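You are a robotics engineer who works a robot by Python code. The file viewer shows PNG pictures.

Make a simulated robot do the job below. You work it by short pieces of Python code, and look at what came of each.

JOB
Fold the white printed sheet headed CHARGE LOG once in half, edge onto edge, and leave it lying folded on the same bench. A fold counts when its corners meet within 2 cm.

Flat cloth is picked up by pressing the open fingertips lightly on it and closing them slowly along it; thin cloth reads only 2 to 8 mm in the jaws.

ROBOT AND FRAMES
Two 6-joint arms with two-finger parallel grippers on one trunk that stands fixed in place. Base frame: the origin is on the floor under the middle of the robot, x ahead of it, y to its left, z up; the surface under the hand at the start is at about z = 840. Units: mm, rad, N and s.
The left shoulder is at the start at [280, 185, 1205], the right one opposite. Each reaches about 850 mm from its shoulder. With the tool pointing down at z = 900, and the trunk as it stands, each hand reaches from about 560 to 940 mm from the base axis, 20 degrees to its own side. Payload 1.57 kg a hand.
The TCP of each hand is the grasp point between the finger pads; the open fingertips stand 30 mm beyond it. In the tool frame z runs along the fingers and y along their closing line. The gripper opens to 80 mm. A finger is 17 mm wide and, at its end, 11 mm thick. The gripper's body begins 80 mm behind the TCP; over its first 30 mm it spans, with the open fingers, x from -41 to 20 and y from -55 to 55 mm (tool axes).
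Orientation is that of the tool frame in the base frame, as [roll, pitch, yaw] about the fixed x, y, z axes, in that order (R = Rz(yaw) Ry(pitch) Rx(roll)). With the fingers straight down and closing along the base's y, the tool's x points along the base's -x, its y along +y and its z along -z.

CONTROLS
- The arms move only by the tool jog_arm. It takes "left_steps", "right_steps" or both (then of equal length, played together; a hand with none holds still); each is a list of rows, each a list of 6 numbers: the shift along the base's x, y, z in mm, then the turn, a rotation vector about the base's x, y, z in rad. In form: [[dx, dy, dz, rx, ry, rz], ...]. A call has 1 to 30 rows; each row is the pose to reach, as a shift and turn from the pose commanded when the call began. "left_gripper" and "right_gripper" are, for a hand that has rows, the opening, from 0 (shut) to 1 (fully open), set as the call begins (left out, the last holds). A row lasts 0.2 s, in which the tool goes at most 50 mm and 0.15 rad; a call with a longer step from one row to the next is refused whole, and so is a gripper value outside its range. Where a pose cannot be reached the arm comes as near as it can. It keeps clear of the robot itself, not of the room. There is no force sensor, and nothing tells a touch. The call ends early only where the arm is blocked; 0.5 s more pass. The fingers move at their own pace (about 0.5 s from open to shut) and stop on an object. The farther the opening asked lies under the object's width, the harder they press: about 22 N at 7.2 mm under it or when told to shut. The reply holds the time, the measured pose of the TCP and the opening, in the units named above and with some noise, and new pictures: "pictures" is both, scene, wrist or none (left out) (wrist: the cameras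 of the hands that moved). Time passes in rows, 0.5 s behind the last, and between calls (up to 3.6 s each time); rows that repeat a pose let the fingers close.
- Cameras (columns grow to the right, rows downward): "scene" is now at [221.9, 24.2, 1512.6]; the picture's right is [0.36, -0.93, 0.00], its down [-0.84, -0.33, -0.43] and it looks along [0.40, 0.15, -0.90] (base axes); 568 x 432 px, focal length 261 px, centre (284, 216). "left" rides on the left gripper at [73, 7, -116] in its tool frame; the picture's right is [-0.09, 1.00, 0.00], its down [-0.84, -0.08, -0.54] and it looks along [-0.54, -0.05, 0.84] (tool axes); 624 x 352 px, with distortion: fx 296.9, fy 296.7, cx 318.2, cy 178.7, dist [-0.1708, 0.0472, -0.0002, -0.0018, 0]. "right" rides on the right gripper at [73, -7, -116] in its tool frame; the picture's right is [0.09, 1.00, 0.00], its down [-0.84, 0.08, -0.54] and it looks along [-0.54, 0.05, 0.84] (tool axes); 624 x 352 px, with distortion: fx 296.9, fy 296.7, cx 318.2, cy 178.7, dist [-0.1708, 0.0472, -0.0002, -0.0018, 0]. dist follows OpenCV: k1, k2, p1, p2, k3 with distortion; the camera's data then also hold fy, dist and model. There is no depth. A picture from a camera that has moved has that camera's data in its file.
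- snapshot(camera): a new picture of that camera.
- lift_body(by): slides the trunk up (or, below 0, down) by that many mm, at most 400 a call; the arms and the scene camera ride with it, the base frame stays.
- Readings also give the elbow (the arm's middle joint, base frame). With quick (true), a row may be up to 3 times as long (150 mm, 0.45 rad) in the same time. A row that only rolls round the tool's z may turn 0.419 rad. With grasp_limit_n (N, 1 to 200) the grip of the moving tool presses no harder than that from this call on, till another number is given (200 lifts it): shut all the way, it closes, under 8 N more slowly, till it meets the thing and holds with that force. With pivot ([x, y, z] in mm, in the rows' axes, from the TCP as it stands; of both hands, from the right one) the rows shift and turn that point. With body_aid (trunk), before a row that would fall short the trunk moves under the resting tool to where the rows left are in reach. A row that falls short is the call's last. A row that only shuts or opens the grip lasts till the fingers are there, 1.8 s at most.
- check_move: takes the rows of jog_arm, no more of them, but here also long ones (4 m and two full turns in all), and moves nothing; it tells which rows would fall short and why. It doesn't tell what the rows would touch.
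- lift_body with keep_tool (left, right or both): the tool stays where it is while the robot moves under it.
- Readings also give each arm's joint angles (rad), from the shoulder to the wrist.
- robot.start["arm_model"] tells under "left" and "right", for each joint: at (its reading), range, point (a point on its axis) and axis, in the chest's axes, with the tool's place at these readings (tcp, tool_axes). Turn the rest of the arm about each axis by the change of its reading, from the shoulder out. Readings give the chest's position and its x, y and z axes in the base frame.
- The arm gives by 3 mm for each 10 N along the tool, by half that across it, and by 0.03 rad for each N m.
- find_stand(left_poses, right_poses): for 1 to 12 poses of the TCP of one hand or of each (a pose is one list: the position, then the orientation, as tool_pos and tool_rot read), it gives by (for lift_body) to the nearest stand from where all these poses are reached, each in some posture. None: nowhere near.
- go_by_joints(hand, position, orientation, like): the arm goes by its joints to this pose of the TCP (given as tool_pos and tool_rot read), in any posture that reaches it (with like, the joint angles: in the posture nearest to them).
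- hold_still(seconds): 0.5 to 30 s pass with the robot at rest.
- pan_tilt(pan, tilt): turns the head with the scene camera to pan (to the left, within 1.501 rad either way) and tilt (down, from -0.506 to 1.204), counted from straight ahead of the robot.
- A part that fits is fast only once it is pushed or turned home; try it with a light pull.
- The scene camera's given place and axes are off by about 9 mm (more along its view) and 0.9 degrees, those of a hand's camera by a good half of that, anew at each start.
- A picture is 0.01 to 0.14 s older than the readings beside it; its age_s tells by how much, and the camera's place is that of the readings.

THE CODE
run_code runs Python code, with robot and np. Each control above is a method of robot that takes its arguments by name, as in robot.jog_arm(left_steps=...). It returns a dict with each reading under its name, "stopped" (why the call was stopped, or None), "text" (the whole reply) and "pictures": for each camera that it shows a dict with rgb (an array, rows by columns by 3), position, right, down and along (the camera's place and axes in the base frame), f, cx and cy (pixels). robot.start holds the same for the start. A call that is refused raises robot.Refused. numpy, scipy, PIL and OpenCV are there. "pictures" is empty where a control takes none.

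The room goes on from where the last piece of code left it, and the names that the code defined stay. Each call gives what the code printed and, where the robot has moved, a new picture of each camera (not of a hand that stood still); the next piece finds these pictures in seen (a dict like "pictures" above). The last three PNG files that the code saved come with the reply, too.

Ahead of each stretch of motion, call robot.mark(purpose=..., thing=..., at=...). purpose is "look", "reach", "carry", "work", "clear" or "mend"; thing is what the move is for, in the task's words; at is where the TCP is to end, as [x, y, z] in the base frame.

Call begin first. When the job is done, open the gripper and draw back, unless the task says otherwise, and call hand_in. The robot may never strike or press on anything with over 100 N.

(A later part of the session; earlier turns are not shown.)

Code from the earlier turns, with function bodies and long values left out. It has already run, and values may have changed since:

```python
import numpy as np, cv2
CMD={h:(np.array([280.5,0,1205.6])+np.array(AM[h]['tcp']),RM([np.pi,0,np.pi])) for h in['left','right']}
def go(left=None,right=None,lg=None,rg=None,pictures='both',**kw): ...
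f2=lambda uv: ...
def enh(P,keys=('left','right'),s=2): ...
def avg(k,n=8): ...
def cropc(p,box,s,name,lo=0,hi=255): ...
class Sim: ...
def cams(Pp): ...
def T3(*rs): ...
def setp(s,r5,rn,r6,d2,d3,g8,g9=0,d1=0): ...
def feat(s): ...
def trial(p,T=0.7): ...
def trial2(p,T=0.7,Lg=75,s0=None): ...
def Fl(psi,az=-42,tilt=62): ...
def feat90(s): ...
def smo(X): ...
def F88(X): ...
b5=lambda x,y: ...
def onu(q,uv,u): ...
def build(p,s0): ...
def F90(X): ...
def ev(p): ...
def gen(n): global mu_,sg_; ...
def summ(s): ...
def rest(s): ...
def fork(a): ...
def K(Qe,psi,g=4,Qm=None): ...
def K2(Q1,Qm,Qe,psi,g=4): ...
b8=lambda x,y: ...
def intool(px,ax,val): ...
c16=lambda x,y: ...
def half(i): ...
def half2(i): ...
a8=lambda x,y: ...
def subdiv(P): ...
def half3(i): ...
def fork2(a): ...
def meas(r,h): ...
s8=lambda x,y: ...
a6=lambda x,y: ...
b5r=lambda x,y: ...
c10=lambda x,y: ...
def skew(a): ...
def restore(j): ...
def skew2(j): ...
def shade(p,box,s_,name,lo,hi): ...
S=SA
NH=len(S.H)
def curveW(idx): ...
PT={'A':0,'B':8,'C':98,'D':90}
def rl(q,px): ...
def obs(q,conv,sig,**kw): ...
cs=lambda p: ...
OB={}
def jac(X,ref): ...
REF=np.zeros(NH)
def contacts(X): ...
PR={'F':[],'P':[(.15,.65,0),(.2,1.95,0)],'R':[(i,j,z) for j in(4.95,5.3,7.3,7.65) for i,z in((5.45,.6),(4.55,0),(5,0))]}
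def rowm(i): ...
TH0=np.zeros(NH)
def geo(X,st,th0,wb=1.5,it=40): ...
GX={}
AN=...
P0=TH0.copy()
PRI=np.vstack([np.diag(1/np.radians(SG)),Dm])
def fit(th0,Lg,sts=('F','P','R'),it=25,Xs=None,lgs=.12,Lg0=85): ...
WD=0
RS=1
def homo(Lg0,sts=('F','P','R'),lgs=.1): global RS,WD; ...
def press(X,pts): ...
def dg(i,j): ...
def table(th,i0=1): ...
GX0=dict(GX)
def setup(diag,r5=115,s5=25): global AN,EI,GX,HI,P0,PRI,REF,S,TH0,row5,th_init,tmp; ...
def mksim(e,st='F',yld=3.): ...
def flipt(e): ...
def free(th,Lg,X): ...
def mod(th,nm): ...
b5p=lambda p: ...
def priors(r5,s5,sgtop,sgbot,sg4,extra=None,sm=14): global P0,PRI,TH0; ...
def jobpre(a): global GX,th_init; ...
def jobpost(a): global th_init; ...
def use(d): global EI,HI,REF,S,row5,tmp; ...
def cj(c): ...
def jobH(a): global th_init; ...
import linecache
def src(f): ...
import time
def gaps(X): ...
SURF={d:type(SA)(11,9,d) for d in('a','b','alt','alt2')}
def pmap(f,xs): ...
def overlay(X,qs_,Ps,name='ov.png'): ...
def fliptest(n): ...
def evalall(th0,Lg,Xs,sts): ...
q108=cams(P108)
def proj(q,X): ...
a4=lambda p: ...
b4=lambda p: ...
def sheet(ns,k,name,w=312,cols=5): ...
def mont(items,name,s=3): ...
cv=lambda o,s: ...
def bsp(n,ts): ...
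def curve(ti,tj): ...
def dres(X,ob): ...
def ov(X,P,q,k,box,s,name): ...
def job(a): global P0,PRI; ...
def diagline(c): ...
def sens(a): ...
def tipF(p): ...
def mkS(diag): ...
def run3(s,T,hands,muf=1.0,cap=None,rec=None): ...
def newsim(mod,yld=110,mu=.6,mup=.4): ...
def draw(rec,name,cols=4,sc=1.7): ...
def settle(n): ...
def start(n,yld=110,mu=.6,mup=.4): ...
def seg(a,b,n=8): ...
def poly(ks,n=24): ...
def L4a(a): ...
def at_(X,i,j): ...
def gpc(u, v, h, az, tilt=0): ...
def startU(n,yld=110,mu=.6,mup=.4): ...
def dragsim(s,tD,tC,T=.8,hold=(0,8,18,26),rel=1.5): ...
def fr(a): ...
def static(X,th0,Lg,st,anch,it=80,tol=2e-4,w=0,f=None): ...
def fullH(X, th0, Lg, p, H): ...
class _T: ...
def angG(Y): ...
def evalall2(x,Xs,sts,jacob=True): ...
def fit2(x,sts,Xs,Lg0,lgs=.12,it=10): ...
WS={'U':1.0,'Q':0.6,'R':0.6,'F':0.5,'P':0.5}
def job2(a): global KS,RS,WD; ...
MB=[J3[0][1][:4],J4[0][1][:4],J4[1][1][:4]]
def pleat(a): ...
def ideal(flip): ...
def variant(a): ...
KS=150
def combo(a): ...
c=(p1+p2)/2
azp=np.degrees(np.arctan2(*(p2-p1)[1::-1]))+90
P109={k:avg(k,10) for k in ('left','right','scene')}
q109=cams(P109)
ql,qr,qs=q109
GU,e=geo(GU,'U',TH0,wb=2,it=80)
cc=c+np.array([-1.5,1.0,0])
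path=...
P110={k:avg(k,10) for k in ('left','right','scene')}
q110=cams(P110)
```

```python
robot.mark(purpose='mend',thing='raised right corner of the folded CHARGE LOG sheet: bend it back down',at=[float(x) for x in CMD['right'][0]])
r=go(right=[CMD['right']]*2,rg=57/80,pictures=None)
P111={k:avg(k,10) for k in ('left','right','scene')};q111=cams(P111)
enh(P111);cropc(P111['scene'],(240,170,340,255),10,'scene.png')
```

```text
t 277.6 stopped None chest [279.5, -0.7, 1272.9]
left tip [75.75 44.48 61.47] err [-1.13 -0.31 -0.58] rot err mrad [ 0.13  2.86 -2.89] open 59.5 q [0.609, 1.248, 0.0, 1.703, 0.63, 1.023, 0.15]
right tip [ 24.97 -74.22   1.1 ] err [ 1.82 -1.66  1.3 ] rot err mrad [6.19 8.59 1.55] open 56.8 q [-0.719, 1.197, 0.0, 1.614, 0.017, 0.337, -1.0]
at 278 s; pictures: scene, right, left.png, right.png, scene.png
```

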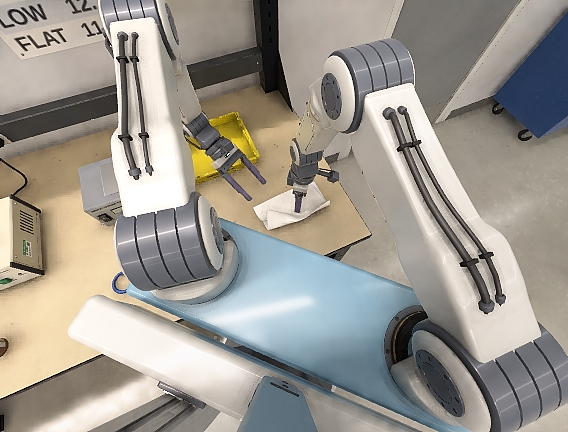

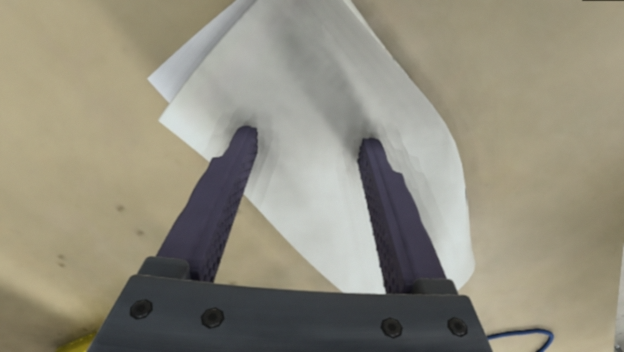

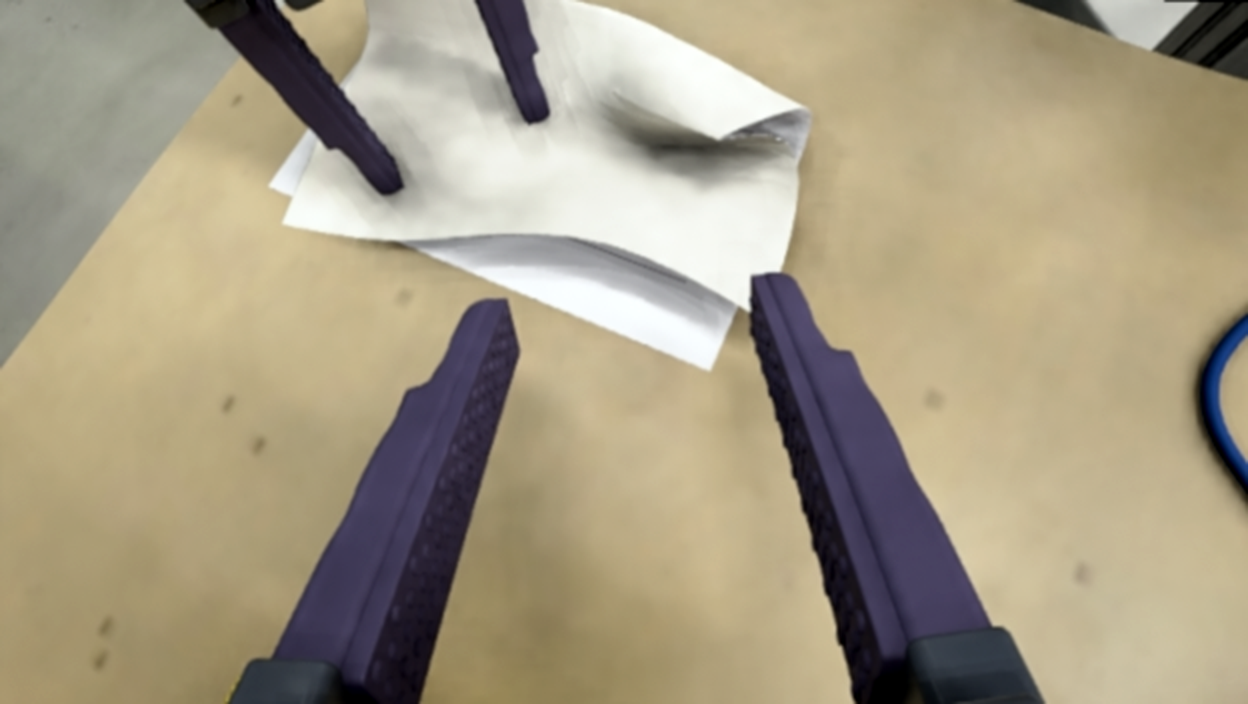

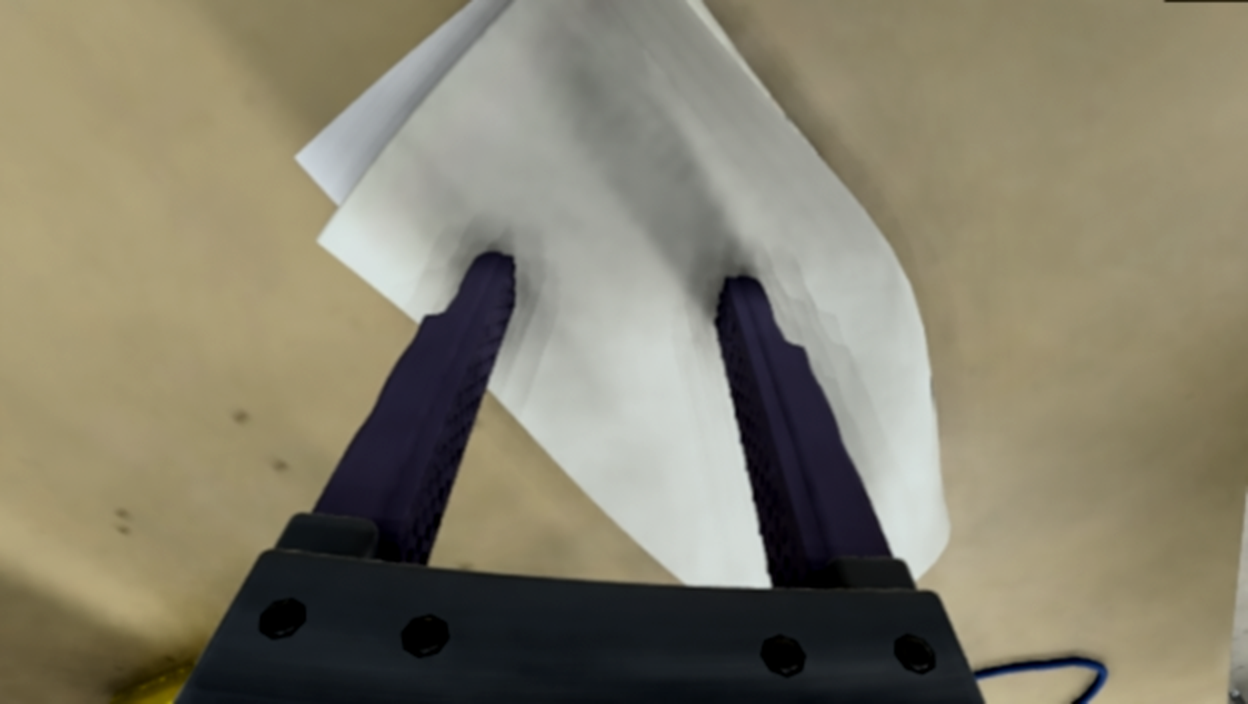

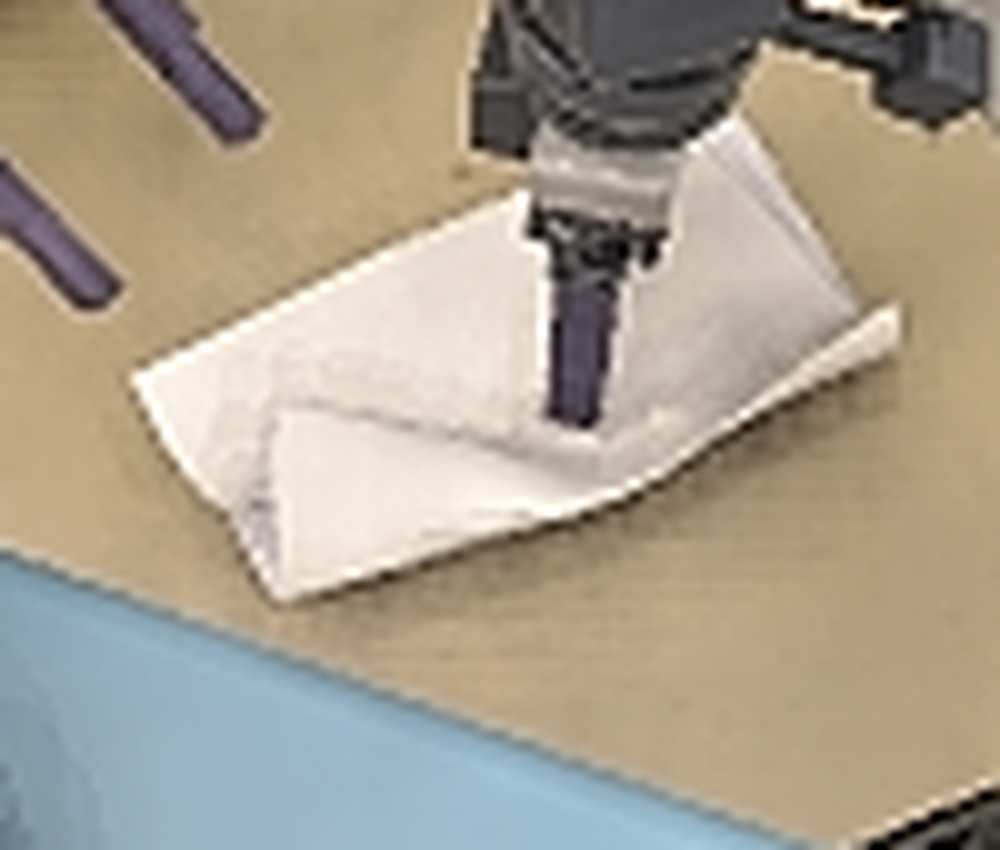

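```python
path=[gpc(cc[0]+2*a,cc[1]-1.3*a,h,azp,0) for a,h in((.5,3),(1,9),(1,18),(1,30),(1,43),(1,55),(1,65),(1,72))]
robot.mark(purpose='clear',thing='folded CHARGE LOG sheet',at=[float(x) for x in path[-1][0]])
r=go(right=path,pictures=None)
P112={k:avg(k,10) for k in ('left','right','scene')};q112=cams(P112)
enh(P112);cropc(P112['scene'],(240,170,340,255),10,'scene.png')
```

```text
t 279.8 stopped None chest [279.8, -0.7, 1272.8]
left tip [75.88 44.37 61.37] err [-0.98 -0.45 -0.68] rot err mrad [ 0.66  3.21 -3.65] open 59.5 q [0.609, 1.248, 0.0, 1.703, 0.63, 1.023, 0.15]
right tip [ 26.43 -73.79  71.6 ] err [ 1.08  0.11 -0.4 ] rot err mrad [5.12 1.97 1.55] open 56.8 q [-0.717, 1.009, 0.0, 1.714, 0.012, 0.421, -0.993]
at 280 s; pictures: scene, right, left.png, right.png, scene.png
```

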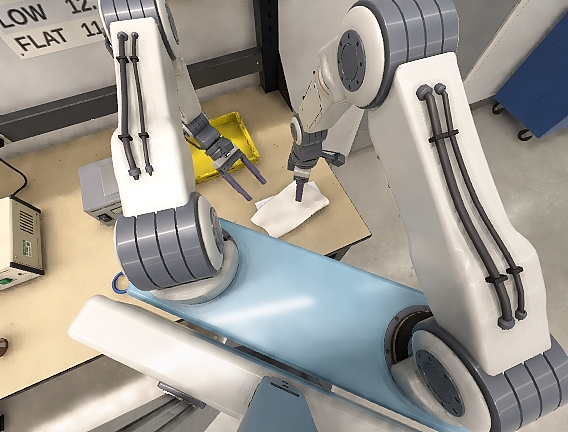

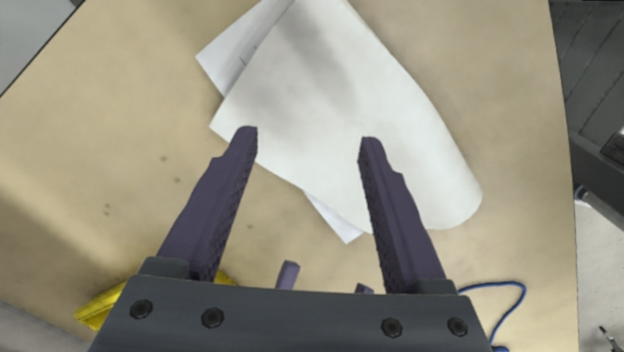

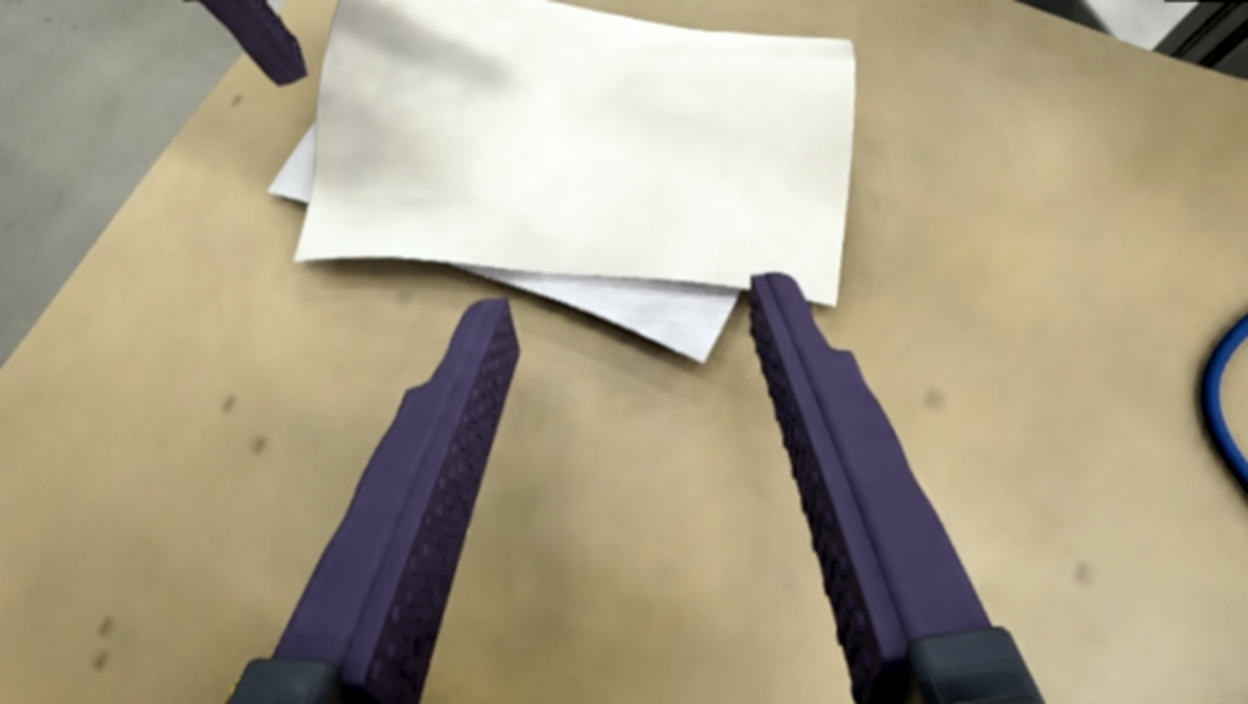

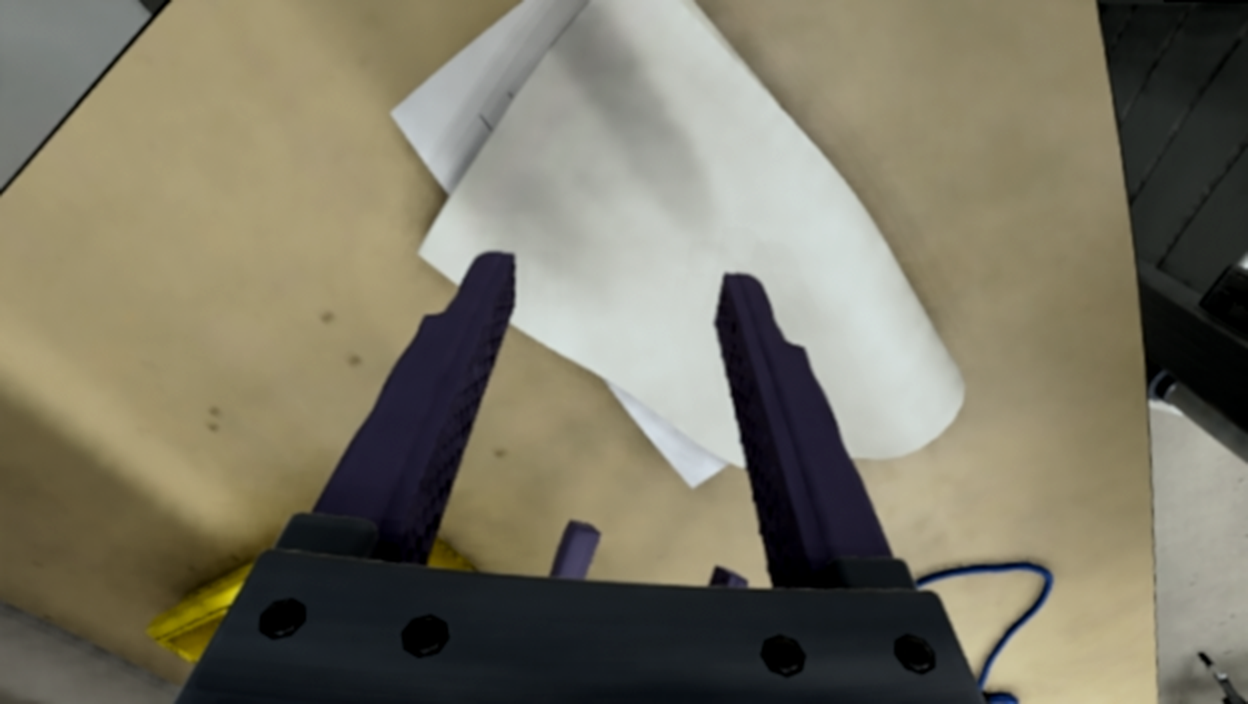

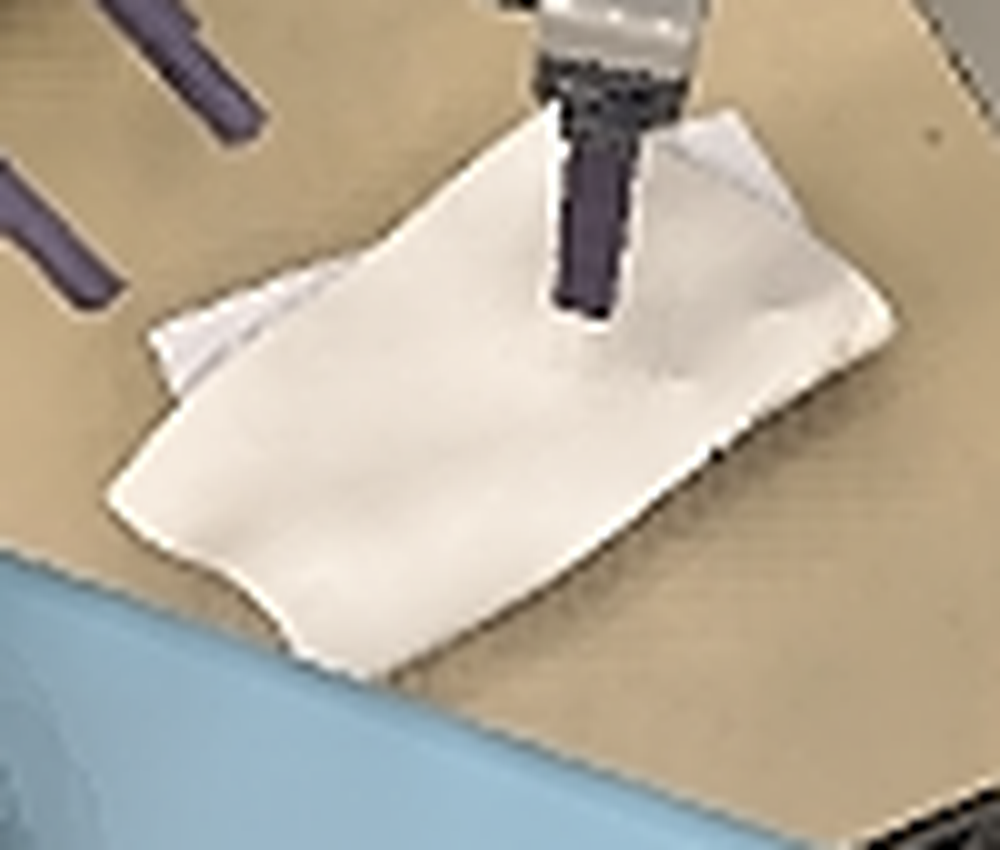

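```python
ql,qr,qs=q112
OB['V']=obs(ql,f2,1.,B=(268,191),C=(295,262),A=(705,363),D=(836,306),tf=[(350,258),(420,259),(480,267),(560,274),(640,279),(730,288),(820,303)],bf=[(290,199),(480,275),(560,303),(640,336)],tl=[(843,240),(850,160),(855,80),(853,45)],bl=[(722,328),(738,295)],tr=[(308,205),(314,160),(317,100),(328,50),(338,5)],br=[(290,160),(310,128)],si=[(570,3),(640,19),(700,30),(780,36),(845,40)])+\
 obs(qr,f2,1.,B=(390,114),C=(418,253),A=(694,488),br=[(450,62),(515,7)],bf=[(420,157),(445,190),(625,403),(660,447)],tr=[(445,203),(490,135),(540,62),(585,5)],tf=[(450,280),(520,330),(600,375),(660,415),(725,462)],tl=[(880,458),(930,443),(958,412),(964,390)],si=[(705,10),(780,103),(850,188),(900,270),(945,350)])+\
 obs(qs,cs,1.5,A=(148,333),D=(103,497),B=(733,110),tf=[(150,438),(200,378),(290,310),(380,243),(460,175),(540,112)],bf=[(240,290),(330,260),(690,122)],tl=[(160,545),(225,572),(290,640)],br=[(770,165),(800,215)],tr=[(700,165),(780,210),(850,275),(885,305)],si=[(400,672),(520,598),(640,510),(760,415),(860,355)])
PR['V']=[]
def geo2(X0,st,th0,wb=2):
    full=OB[st];OB[st]=[o for o in full if o[0] in PT];X,_=geo(X0,st,jac(X0,REF)[0],wb=wb,it=30);OB[st]=full
    X,e=geo(X,st,jac(X,REF)[0],wb=wb*1.5,it=30);return geo(X,st,th0,wb=wb,it=60)
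def rep(X):
    print(gaps(X));print(table(jac(X,REF)[0],2))
    for j in (0,2,4,6,8): print(np.round(X.reshape(11,9,3)[:,j]).astype(int).tolist())
setup('b',70,20);GV,e=geo2(GU,'V',TH0);print(e);rep(GV)
ov(GV,P112,qr,'right',(180,0,520,260),4,'a.png');ov(GV,P112,ql,'left',(110,0,450,190),4,'b.png');ov(GV,P112,qs,'scene',(240,170,340,255),10,'c.png')
```

```text
0.9816239056581387
D-A [-44.  30.  -8.] 54  C-B [21. 48. 11.] 53 hmax 47
r2    1   -3   -5   -3   -2   -4   -8  -12 |d  -3   0   2  -1  -4  -2   3  14 |c  -3  -2   3   2   1  -2 -10
r3    4    3    4    7   11   17   20   17 |d  -1   3   4   3   6   8  10  11 |c  -2  -2  -1  -2  -4  -5  -6
r4   19   23   28   36   45   53   58   63 |d   8  11  14  20  19  18  18  17 |c  -6  -8  -9 -13 -12 -12 -11
r5   76   82   87   95   80   73   70   68 |d  20  23  32  -4   9  12  15  21 |c -13 -15 -22   5  -5  -7  -9
r6   45   32    9    4   18   22   21    9 |d   4  -2  -9  29  17  13   5  -3 |c   0  10 -18 -11  -9  -5   3
r7   51   57   48   26   23   18   14   14 |d   7 -23  -2  12   6  -1  -3  -4 |c  -6  19   6  -7  -4  -1   3
r8    2    3    2   -1   -3   -6   -7   -6 |d -22  -4   7   2  -4  -6  -1   3 |c  -7  20  10  -5  -2   1   1
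r9    3    0   -6   -3   -7  -17  -24  -24 |d  -8   0   7 -10 -20 -11   3  15 |c  -4  25   7   0   9   8   1
[[67, 63, 15], [39, 62, 12], [12, 60, 7], [-16, 58, 3], [-44, 56, 0], [-71, 54, 6], [-69, 57, 34], [-46, 66, 46], [-23, 75, 33], [-2, 84, 17], [23, 93, 7]]
[[70, 9, 16], [43, 8, 11], [15, 6, 7], [-13, 4, 2], [-40, 3, 0], [-66, 1, 12], [-51, 7, 35], [-28, 16, 47], [-3, 27, 39], [22, 37, 31], [46, 48, 24]]
[[74, -44, 11], [46, -46, 8], [19, -48, 5], [-9, -49, 1], [-37, -51, 1], [-55, -51, 22], [-34, -43, 38], [-8, -33, 44], [15, -23, 33], [39, -13, 22], [64, -3, 16]]
[[78, -98, 13], [50, -100, 10], [22, -101, 6], [-5, -103, 0], [-33, -105, 5], [-40, -102, 31], [-16, -93, 42], [10, -83, 37], [33, -73, 25], [58, -63, 17], [83, -53, 21]]
[[82, -150, 0], [54, -152, 0], [26, -155, 0], [-1, -157, 0], [-27, -158, 11], [-23, -153, 39], [3, -143, 37], [29, -133, 32], [53, -123, 22], [77, -113, 13], [103, -102, 11]]
at 280 s; pictures: a.png, b.png, c.png
```

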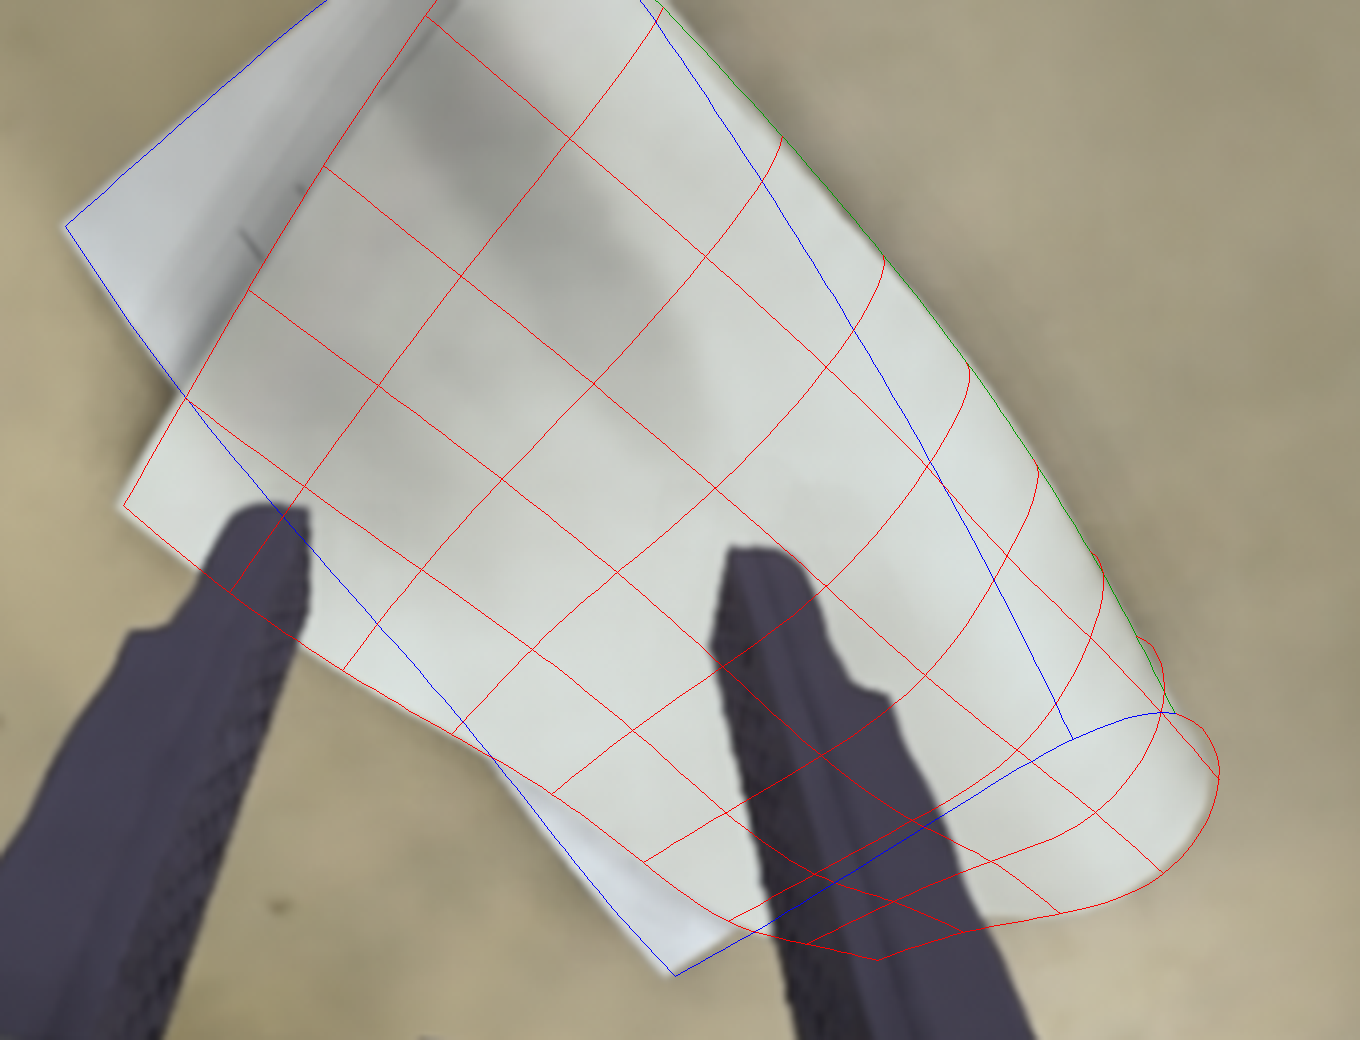

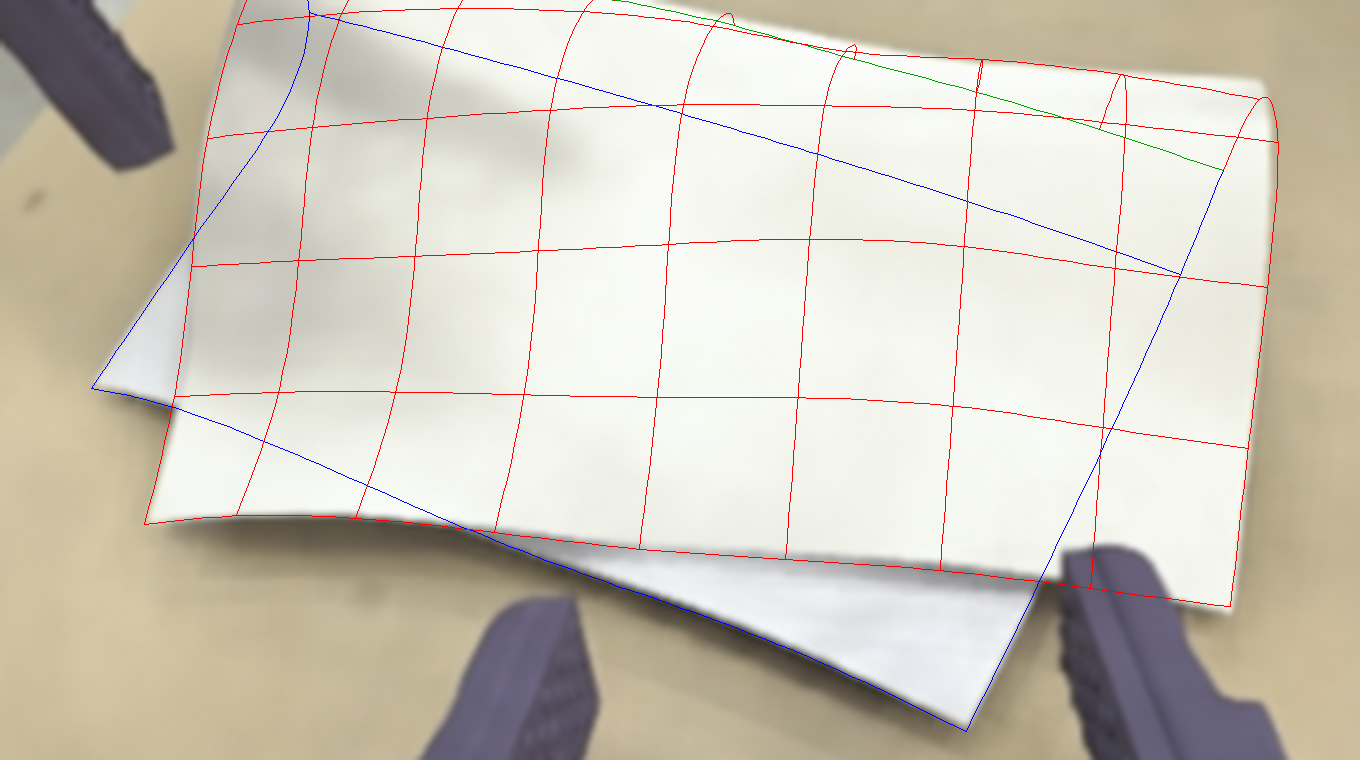

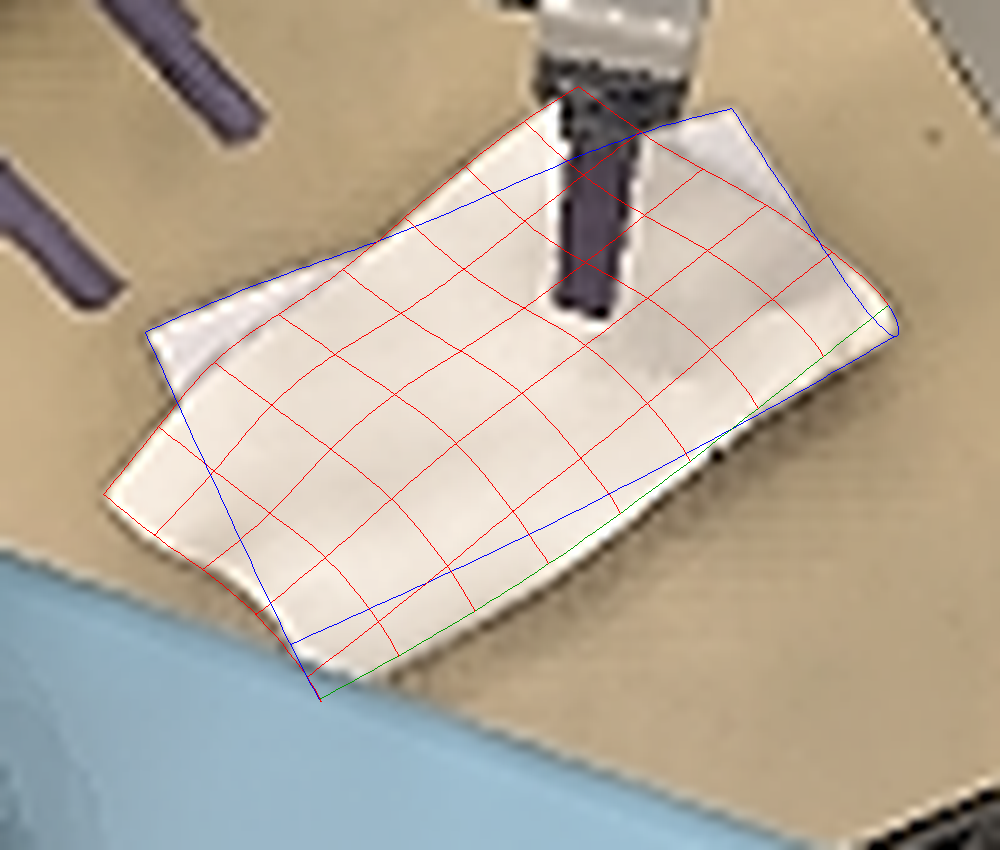

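```python
def byconstr(st,G,Lg,sig=20,ks_=150):
    global KS,WD,RS,P0,PRI
    KS=ks_;GX[st]=G;AN[st]=([0,8],G[[0,8],:2].copy());WS[st]=1.
    priors(0,sig,sig,sig,sig,sm=10);P0=jac(G,REF)[0].copy()
    x=np.r_[P0,np.log(Lg),0,0];Xs={st:G}
    for WD,RS in((1.,1.5),(.2,1.2),(.04,1),(.008,1),(0,1)): x,Xs,msg=fit2(x,(st,),Xs,Lg,lgs=.002,it=8)
    return x[:NH],Xs[st],msg
def bc(Lg):
    th,X,msg=byconstr('U',GU,Lg);return msg+gaps(X)+'\n'+table(th,2)+'\nelastic\n'+table(jac(X,REF)[0]-th,2),('b',th,Lg,{'U':X})
BC=pmap(bc,[65,82])
for b in BC: print(b[0])
```

```text
cost 268 rms [1.3] Lg 65.0 f [2, -3]D-A [-23.   9.   2.] 25  C-B [16. 17. 20.] 31 hmax 59
r2    9    9   10   10   10   10   10    9 |d  -2  -7  -7  -2  -2   0   4   7 |c   2   2   3   2   1   0  -3
r3   19   19   22   26   28   29   30   29 |d  -8  -5   2  -1   0   3   4   6 |c   3   0   2   1   1   1  -1
r4   43   41   41   44   48   51   53   53 |d  -7   4   3   5   8   5   4  -5 |c   3  -1  -2  -3  -3  -3  -2
r5   49   54   55   54   51   49   52   57 |d  13   4   1   2   1   3   2   7 |c  -6  -4  -1   0  -2  -5  -9
r6   57   51   47   44   41   35   24    7 |d  -6  -6  -4  -6 -10 -15 -17 -14 |c  -2  -2   1   3   6   7  10
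r7   36   39   44   49   49   48   45   33 |d  -2   2   0 -13 -20 -23 -32 -10 |c  -5  -7  -3   5   8  11  21
r8    9    6    0   -7  -12  -12   -4    1 |d  -2  -8 -23 -29 -23 -21  -3  10 |c  -2  -2   4   9   9   3  17
r9   -1   -3   -1  -10   -9   -9  -12  -12 |d  -9 -21 -41 -21 -17  -7  10  -8 |c  -2  -4  12   8   6   6  15
elastic
r2   -8   -7   -7   -6   -6   -7   -7   -8 |d   5   6   5   2   0  -1  -3  -4 |c  -2  -1  -1   0   0   0   1
r3   -4   -5   -7  -10  -13  -15  -18  -21 |d   6   4  -2  -2  -3  -5  -6  -8 |c  -2   0   0   1   1   1   2
r4    1    3    5    6    7    8   10   13 |d   6  -2  -1  -2  -3  -2  -1   7 |c  -2   0  -1   0   1   1   0
r5    6    6    8   10   13   16   17   17 |d  -4   2   4   3   5   5   8  11 |c   0   0  -2  -3  -2   0   1
r6    5    4    4    4    4    3    3    3 |d   3   5   4   7   8  10  10   8 |c   3   2  -2  -3  -3  -1   1
r7    1    0   -1   -2   -2   -3   -3   -4 |d   5   5   7  11  12  11   7   3 |c   4   2  -2  -4  -3  -2   2
r8   -2   -3   -3   -3   -4   -4   -3   -2 |d   3   5  11  12  11   9   5   2 |c   5   4  -2  -3  -4  -4   0
r9   -2   -4   -5   -4   -3   -1    2    4 |d   2   8  14  12  10   7   5   1 |c   7   7  -2  -3  -4  -6  -1
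cost 247 rms [1.3] Lg 82.0 f [1, -2]D-A [-23.   9.   2.] 25  C-B [16. 17. 20.] 31 hmax 59
r2   11   10    9    8    7    6    5    4 |d  -4  -9  -9  -4   0   0   4   6 |c   3   2   1   3   1   0  -2
r3   16   15   16   18   20   21   21   20 |d -12  -9  -1   1  -1   2   4   7 |c   4   1   0   2   1   1  -1
r4   47   46   46   48   52   55   56   56 |d -13   2   5   5   7   5   4  -5 |c   4   0  -3  -2  -3  -3  -2
r5   53   59   60   59   57   56   58   64 |d  13   7   2   2   1   4   4  16 |c  -6  -5  -2  -1  -3  -7 -10
r6   58   52   49   46   43   36   25    7 |d  -1  -6  -3  -6  -8 -12 -10 -12 |c  -4  -3  -1   2   5   5   8
r7   35   37   42   47   47   46   43   32 |d  -3   2  -1 -11 -15 -16 -29  -6 |c  -8  -8  -5   3   7  10  19
r8    9    6    0   -7  -12  -12   -4    1 |d  -3  -9 -22 -22 -16 -17   0  10 |c  -5  -4   2   7   8   2  14
r9   -4   -6   -5  -13  -13  -12  -16  -15 |d -10 -20 -33 -14 -14  -4  10  -4 |c  -4  -6   9   5   5   5  13
elastic
r2   -8   -6   -4   -4   -3   -3   -3   -3 |d   6   7   4   2  -1  -1  -2  -3 |c  -2  -1   1  -1   0  -1   0
r3   -3   -3   -3   -3   -5   -7   -9  -12 |d   9   7   1  -2  -3  -4  -5  -7 |c  -3  -1   0   0   1   1   2
r4    0    1    2    2    3    5    7    9 |d   9   0  -2  -1  -3  -2  -1   6 |c  -2  -1   0  -1   1   1   1
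r5    2    2    3    5    7    9   10   10 |d  -2  -1   3   3   4   4   6   5 |c   1   1   0  -2  -1   1   2
r6    3    3    3    3    2    2    2    2 |d   0   4   4   6   6   7   5   4 |c   3   3   0  -2  -1   0   2
r7    1    1    1    0   -1   -2   -2   -2 |d   5   5   7   8   7   6   4   0 |c   4   4   0  -1  -2  -1   2
r8   -1   -2   -2   -3   -2   -2   -2   -1 |d   4   5   8   7   6   5   3   0 |c   6   6   1  -1  -2  -2   1
r9   -2   -3   -3   -2   -1    1    2    4 |d   2   7   8   6   5   4   3   1 |c   8   7   1  -1  -2  -3   0
at 280 s; pictures: none, as the robot has not moved
```

```python
code_=''.join(linecache.cache[run3.__code__.co_filename][2]);i0=code_.index('def run3');i1=code_.index('def newsim');RUN3=code_[i0:i1]
RUN3=RUN3.replace("F-=S.SH@(G*(s.k*(th-s.th0))[None,:,None]).reshape(-1,3)","F-=S.SH@(G*(s.k*(np.sin(th-s.th0) if s.law=='q' else th-s.th0))[None,:,None]).reshape(-1,3)")
RUN3=RUN3.replace("s.th0=t2 if cap is None else np.clip(t2,np.minimum(-cap,s.th0),np.maximum(cap,s.th0))","s.th0=np.clip(t2,-s.cap,s.cap)")
exec(RUN3)
def mk(mod,X,law,y,cap,mu=.8,mup=.6,ks=None):
    s=Sim(SURF['b'],X,mod[2],law,mu=mu,mup=mup,yld=np.radians(y),t=1.0,damp=10);s.X[:,2]=np.maximum(s.X[:,2],0);s.cap=np.radians(cap);s.th0=np.clip(mod[1],-s.cap,s.cap);s.prev=REF.copy()
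    if ks: s.ks=ks*9810*S.m[0]
    return s
def rmsobs(X,st):
    # rms after the best rigid shift on the bench
    X=X.copy()
    for k in range(4):
        r,J=dres(X,OB[st]);B=np.zeros((99,3,3));B[:,0,0]=1;B[:,1,1]=1;B[:,0,2]=-X[:,1]/100;B[:,1,2]=X[:,0]/100;B=B.reshape(297,3)
        X+=(B@np.linalg.lstsq(J@B,-r,rcond=None)[0]).reshape(99,3)
    return np.sqrt((dres(X,OB[st])[0]**2).mean())
def replay(a):
    mod,law,y,cap,mu=a;mod=MODS[mod];s=mk(mod,mod[3]['U'],law,y,cap,mu,mu);rec=[]
    run3(s,.3,[],rec=(rec,1));dn=gpc(cc[0],cc[1],.9,azp);up=gpc(c[0],c[1],50,azp)
    run3(s,.9,[(seg(up,dn),78)],rec=(rec,3),muf=1.5);run3(s,.2,[([dn],78)],muf=1.5,rec=(rec,1))
    d2=gpc(cc[0]+2,cc[1]-1.3,.9,azp);run3(s,.25,[([dn,d2],[78,57])],muf=1.5,rec=(rec,1));mx=table(s.prev,3)
    run3(s,.8,[(seg(d2,gpc(cc[0]+2,cc[1]-1.3,70,azp)),57)],muf=1.5,rec=(rec,1));run3(s,.7,[],rec=(rec,1))
    return str(a)+gaps(s.X)+' rms %.1f'%rmsobs(s.X,'V'),(rec,mx,s.th0)
MODS={'c65':BC[0][1],'c82':BC[1][1],'f0':MB[0]}
A_=[('c65','l',25,60,.8),('c65','q',25,60,.8),('c82','l',15,60,.8),('c82','q',15,60,.8),('c65','q',45,60,.8),('c65','l',45,60,.8),('f0','q',45,65,.8),('f0','q',170,65,.8)]
t=time.time();R_=pmap(replay,A_);print(time.time()-t)
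for r in R_: print(r[0])
draw(R_[1][1][0],'a.png');draw(R_[6][1][0],'b.png')
```

```text
46.204684257507324
('c65', 'l', 25, 60, 0.8)D-A [ 0. 19.  1.] 19  C-B [35. 25.  1.] 43 hmax 54 rms 8.1
('c65', 'q', 25, 60, 0.8)D-A [-1. 18.  1.] 18  C-B [34. 24. -0.] 42 hmax 55 rms 8.0
('c82', 'l', 15, 60, 0.8)D-A [ 3. 15.  1.] 15  C-B [30. 22. -2.] 38 hmax 51 rms 8.2
('c82', 'q', 15, 60, 0.8)D-A [ 2. 16.  1.] 16  C-B [31. 24. -4.] 39 hmax 51 rms 8.1
('c65', 'q', 45, 60, 0.8)D-A [-19.  14.   2.] 23  C-B [22. 21. 14.] 33 hmax 59 rms 6.9
('c65', 'l', 45, 60, 0.8)D-A [-19.  14.   2.] 23  C-B [22. 21. 14.] 34 hmax 59 rms 6.9
('f0', 'q', 45, 65, 0.8)D-A [-10.   6.   0.] 11  C-B [10. 13. 14.] 21 hmax 37 rms 8.3
('f0', 'q', 170, 65, 0.8)D-A [2. 3. 0.] 4  C-B [22. 12. 35.] 43 hmax 52 rms 10.6
at 280 s; pictures: a.png, b.png
```

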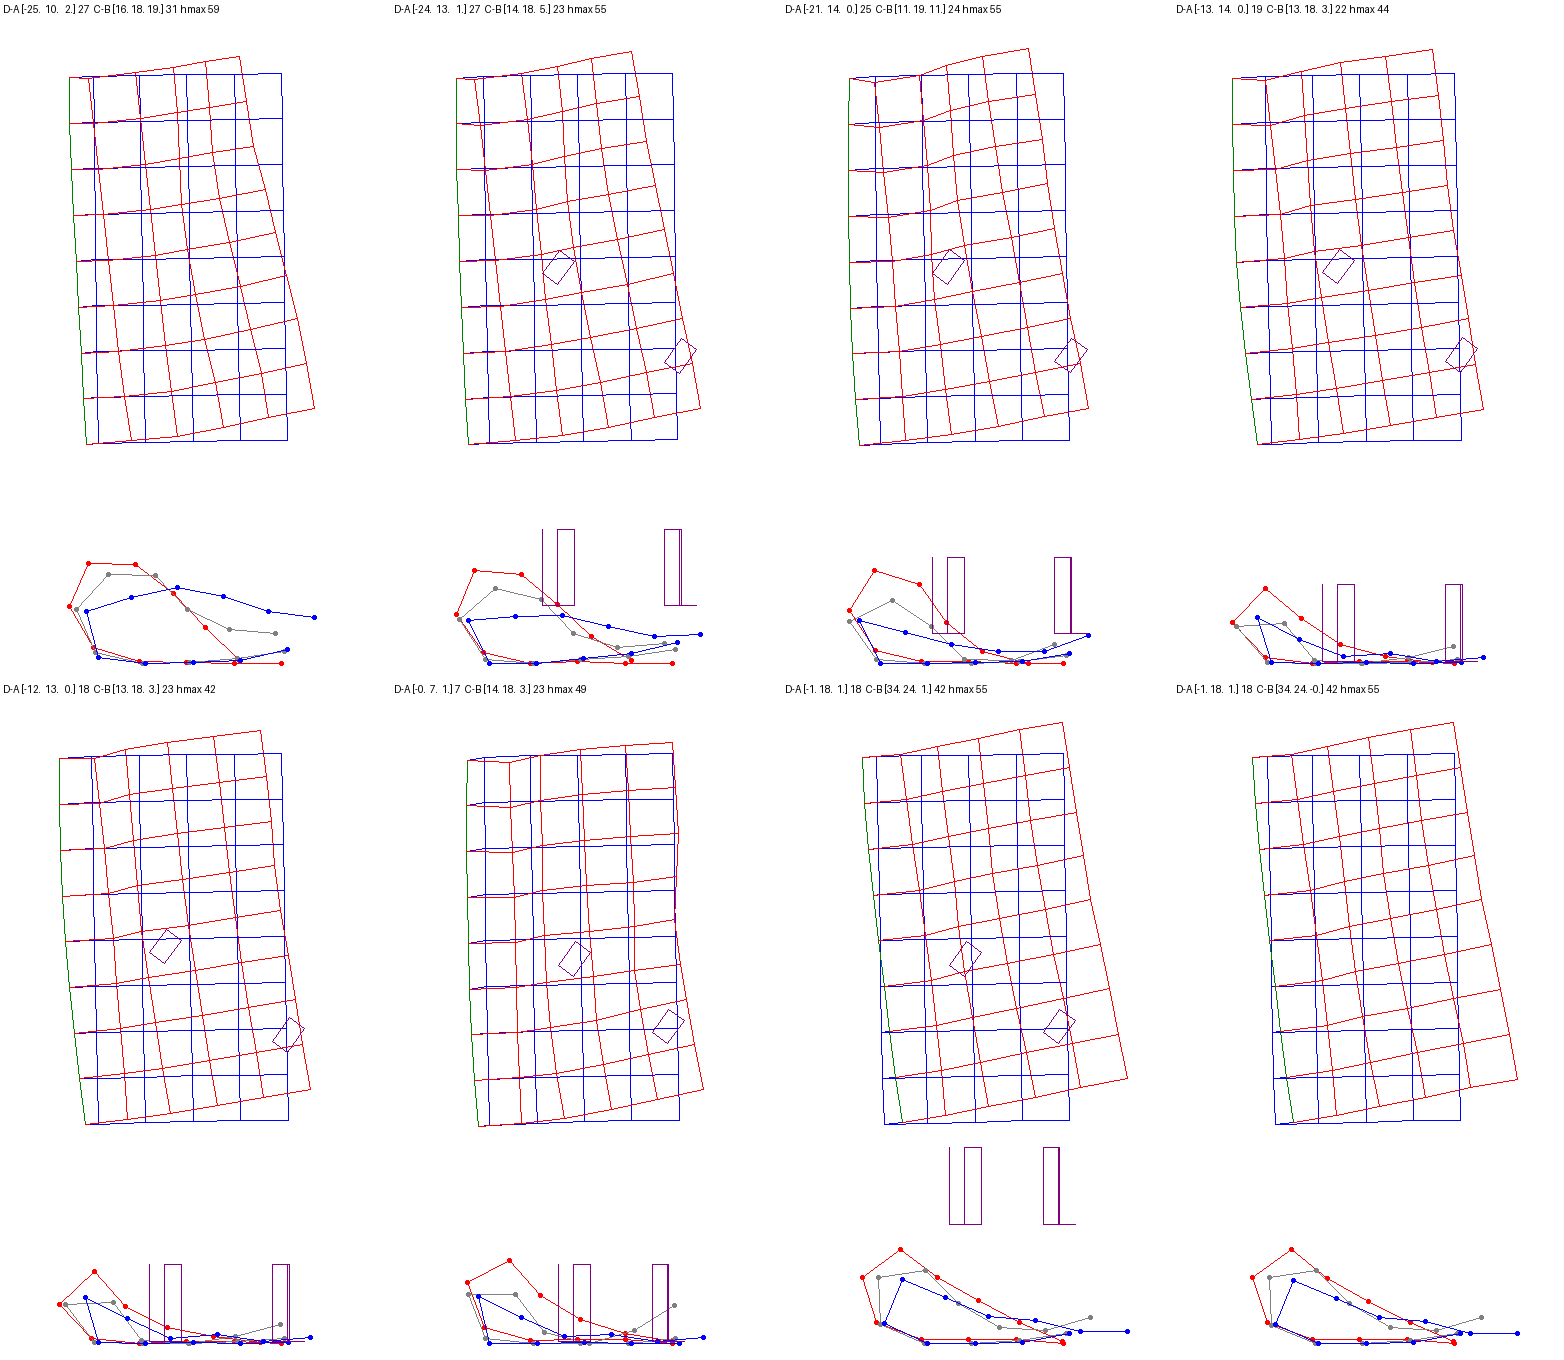

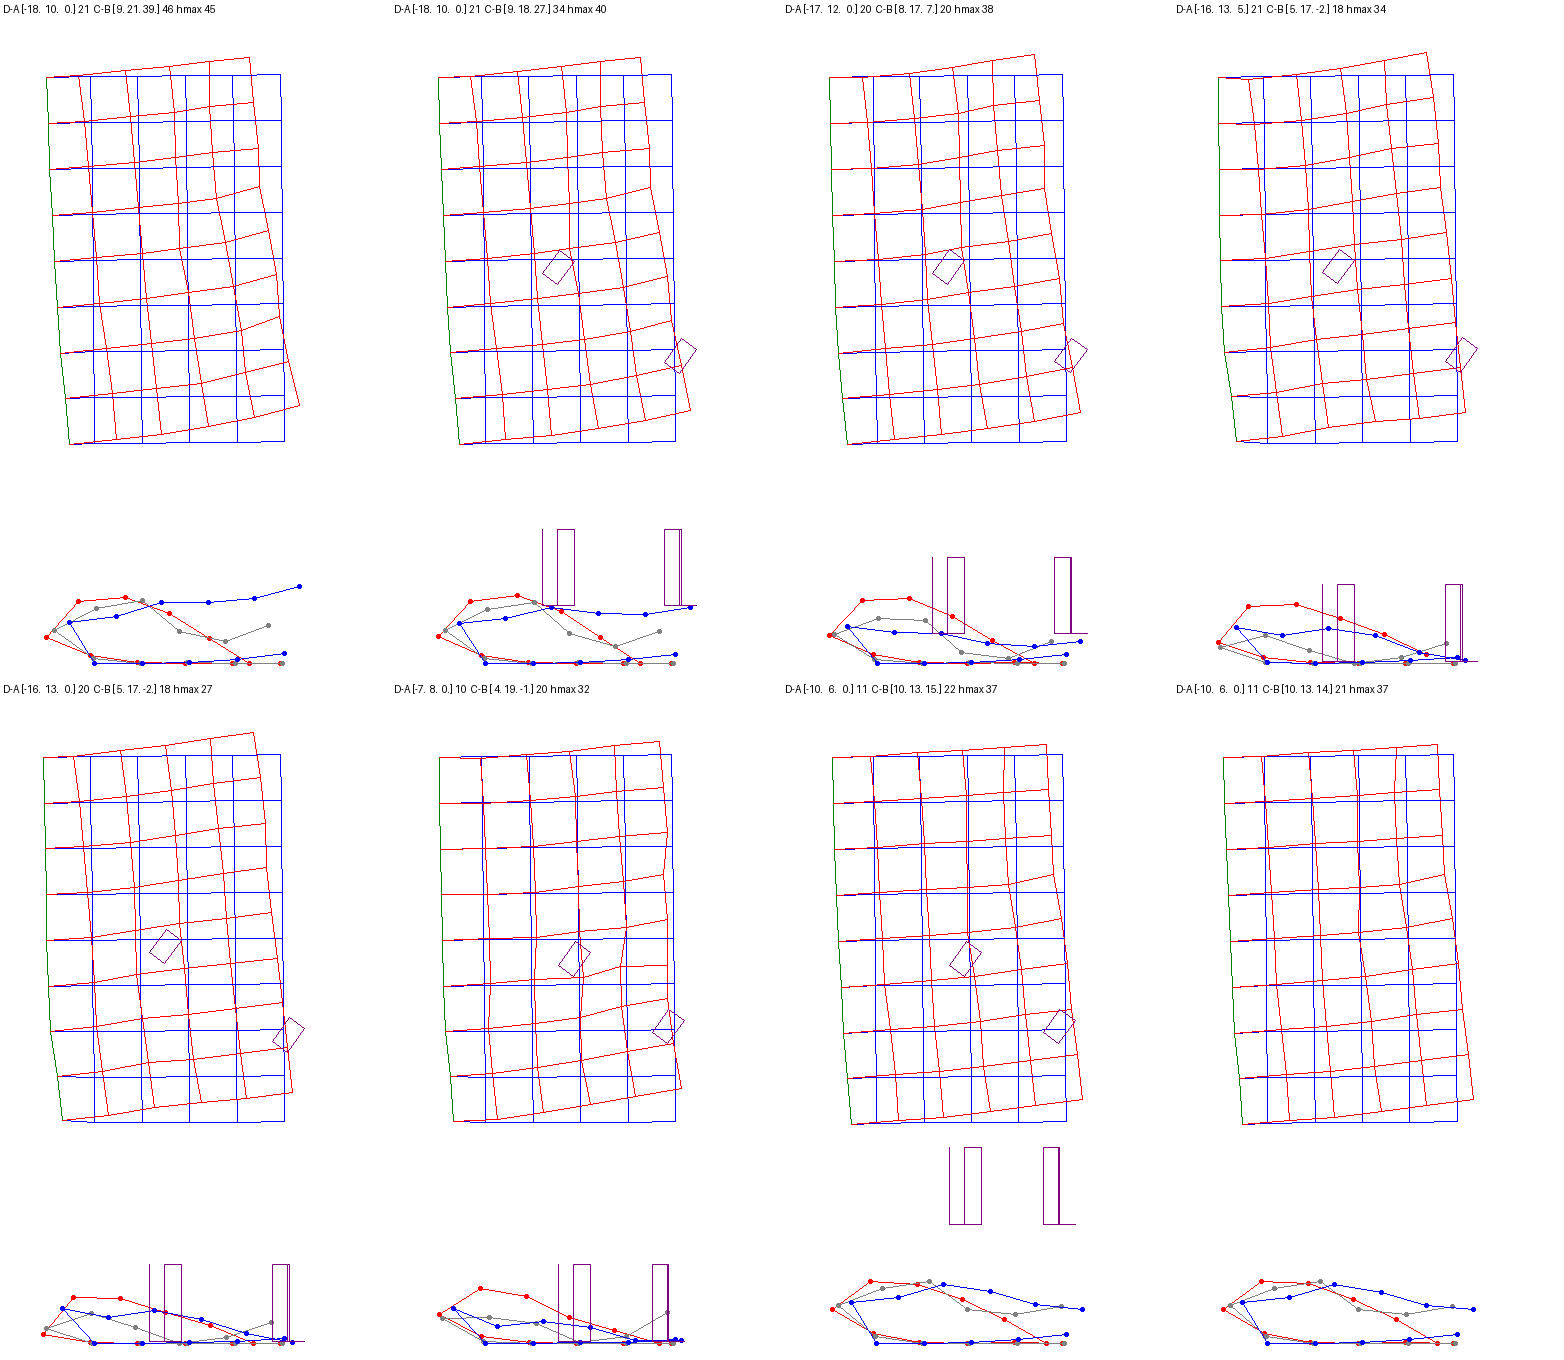

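```python
mont([(P110,'left',(280,0,450,170)),(P111,'left',(270,0,440,170))],'a.png',5)
mont([(P110,'scene',(245,175,340,240)),(P111,'scene',(245,175,340,240))],'b.png',9)
mont([(P110,'left',(120,0,320,130)),(P111,'left',(120,0,320,130))],'c.png',4)
ql,qr,qs=q110
print('ridge tip',T3((ql,f2((757,118))),(qs,c10(278,450))),'fold end',T3((ql,f2((835,105))),(qs,c10(272,635))),'A',T3((ql,f2((735,360))),(qs,c10(142,388))),'B',T3((ql,f2((290,172))),(qr,f2((330,155)))),'C',T3((ql,f2((300,206))),(qr,f2((345,236)))))
ql,qr,qs=q111
print('ridge tip',T3((ql,f2((720,140))),(qs,c10(280,405))),'fold end',T3((ql,f2((808,112))),(qs,c10(282,602))),'B',T3((ql,f2((270,185))),(qr,f2((295,157)))),'C',T3((ql,f2((283,223))),(qr,f2((318,241)))))
```

```text
ridge tip (array([-3.7, 44.2, 50.4]), [1.4, 1.4]) fold end (array([-46.3,  62.2,  21.3]), [0.1, 0.1]) A (array([56. , 69.9,  0.7]), [0.6, 0.6]) B (array([  68. , -146.2,    0.3]), [0.9, 0.9]) C (array([  80. , -127.1,    1.4]), [0.8, 0.8])
ridge tip (array([ 9.6, 38.2, 50.9]), [1.1, 1.1]) fold end (array([-37.8,  55.1,  21.9]), [0.7, 0.7]) B (array([  78. , -151.3,    0.8]), [1.2, 1.2]) C (array([  90.3, -130.4,    0.5]), [1.0, 1.0])
at 280 s; pictures: a.png, b.png, c.png
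```

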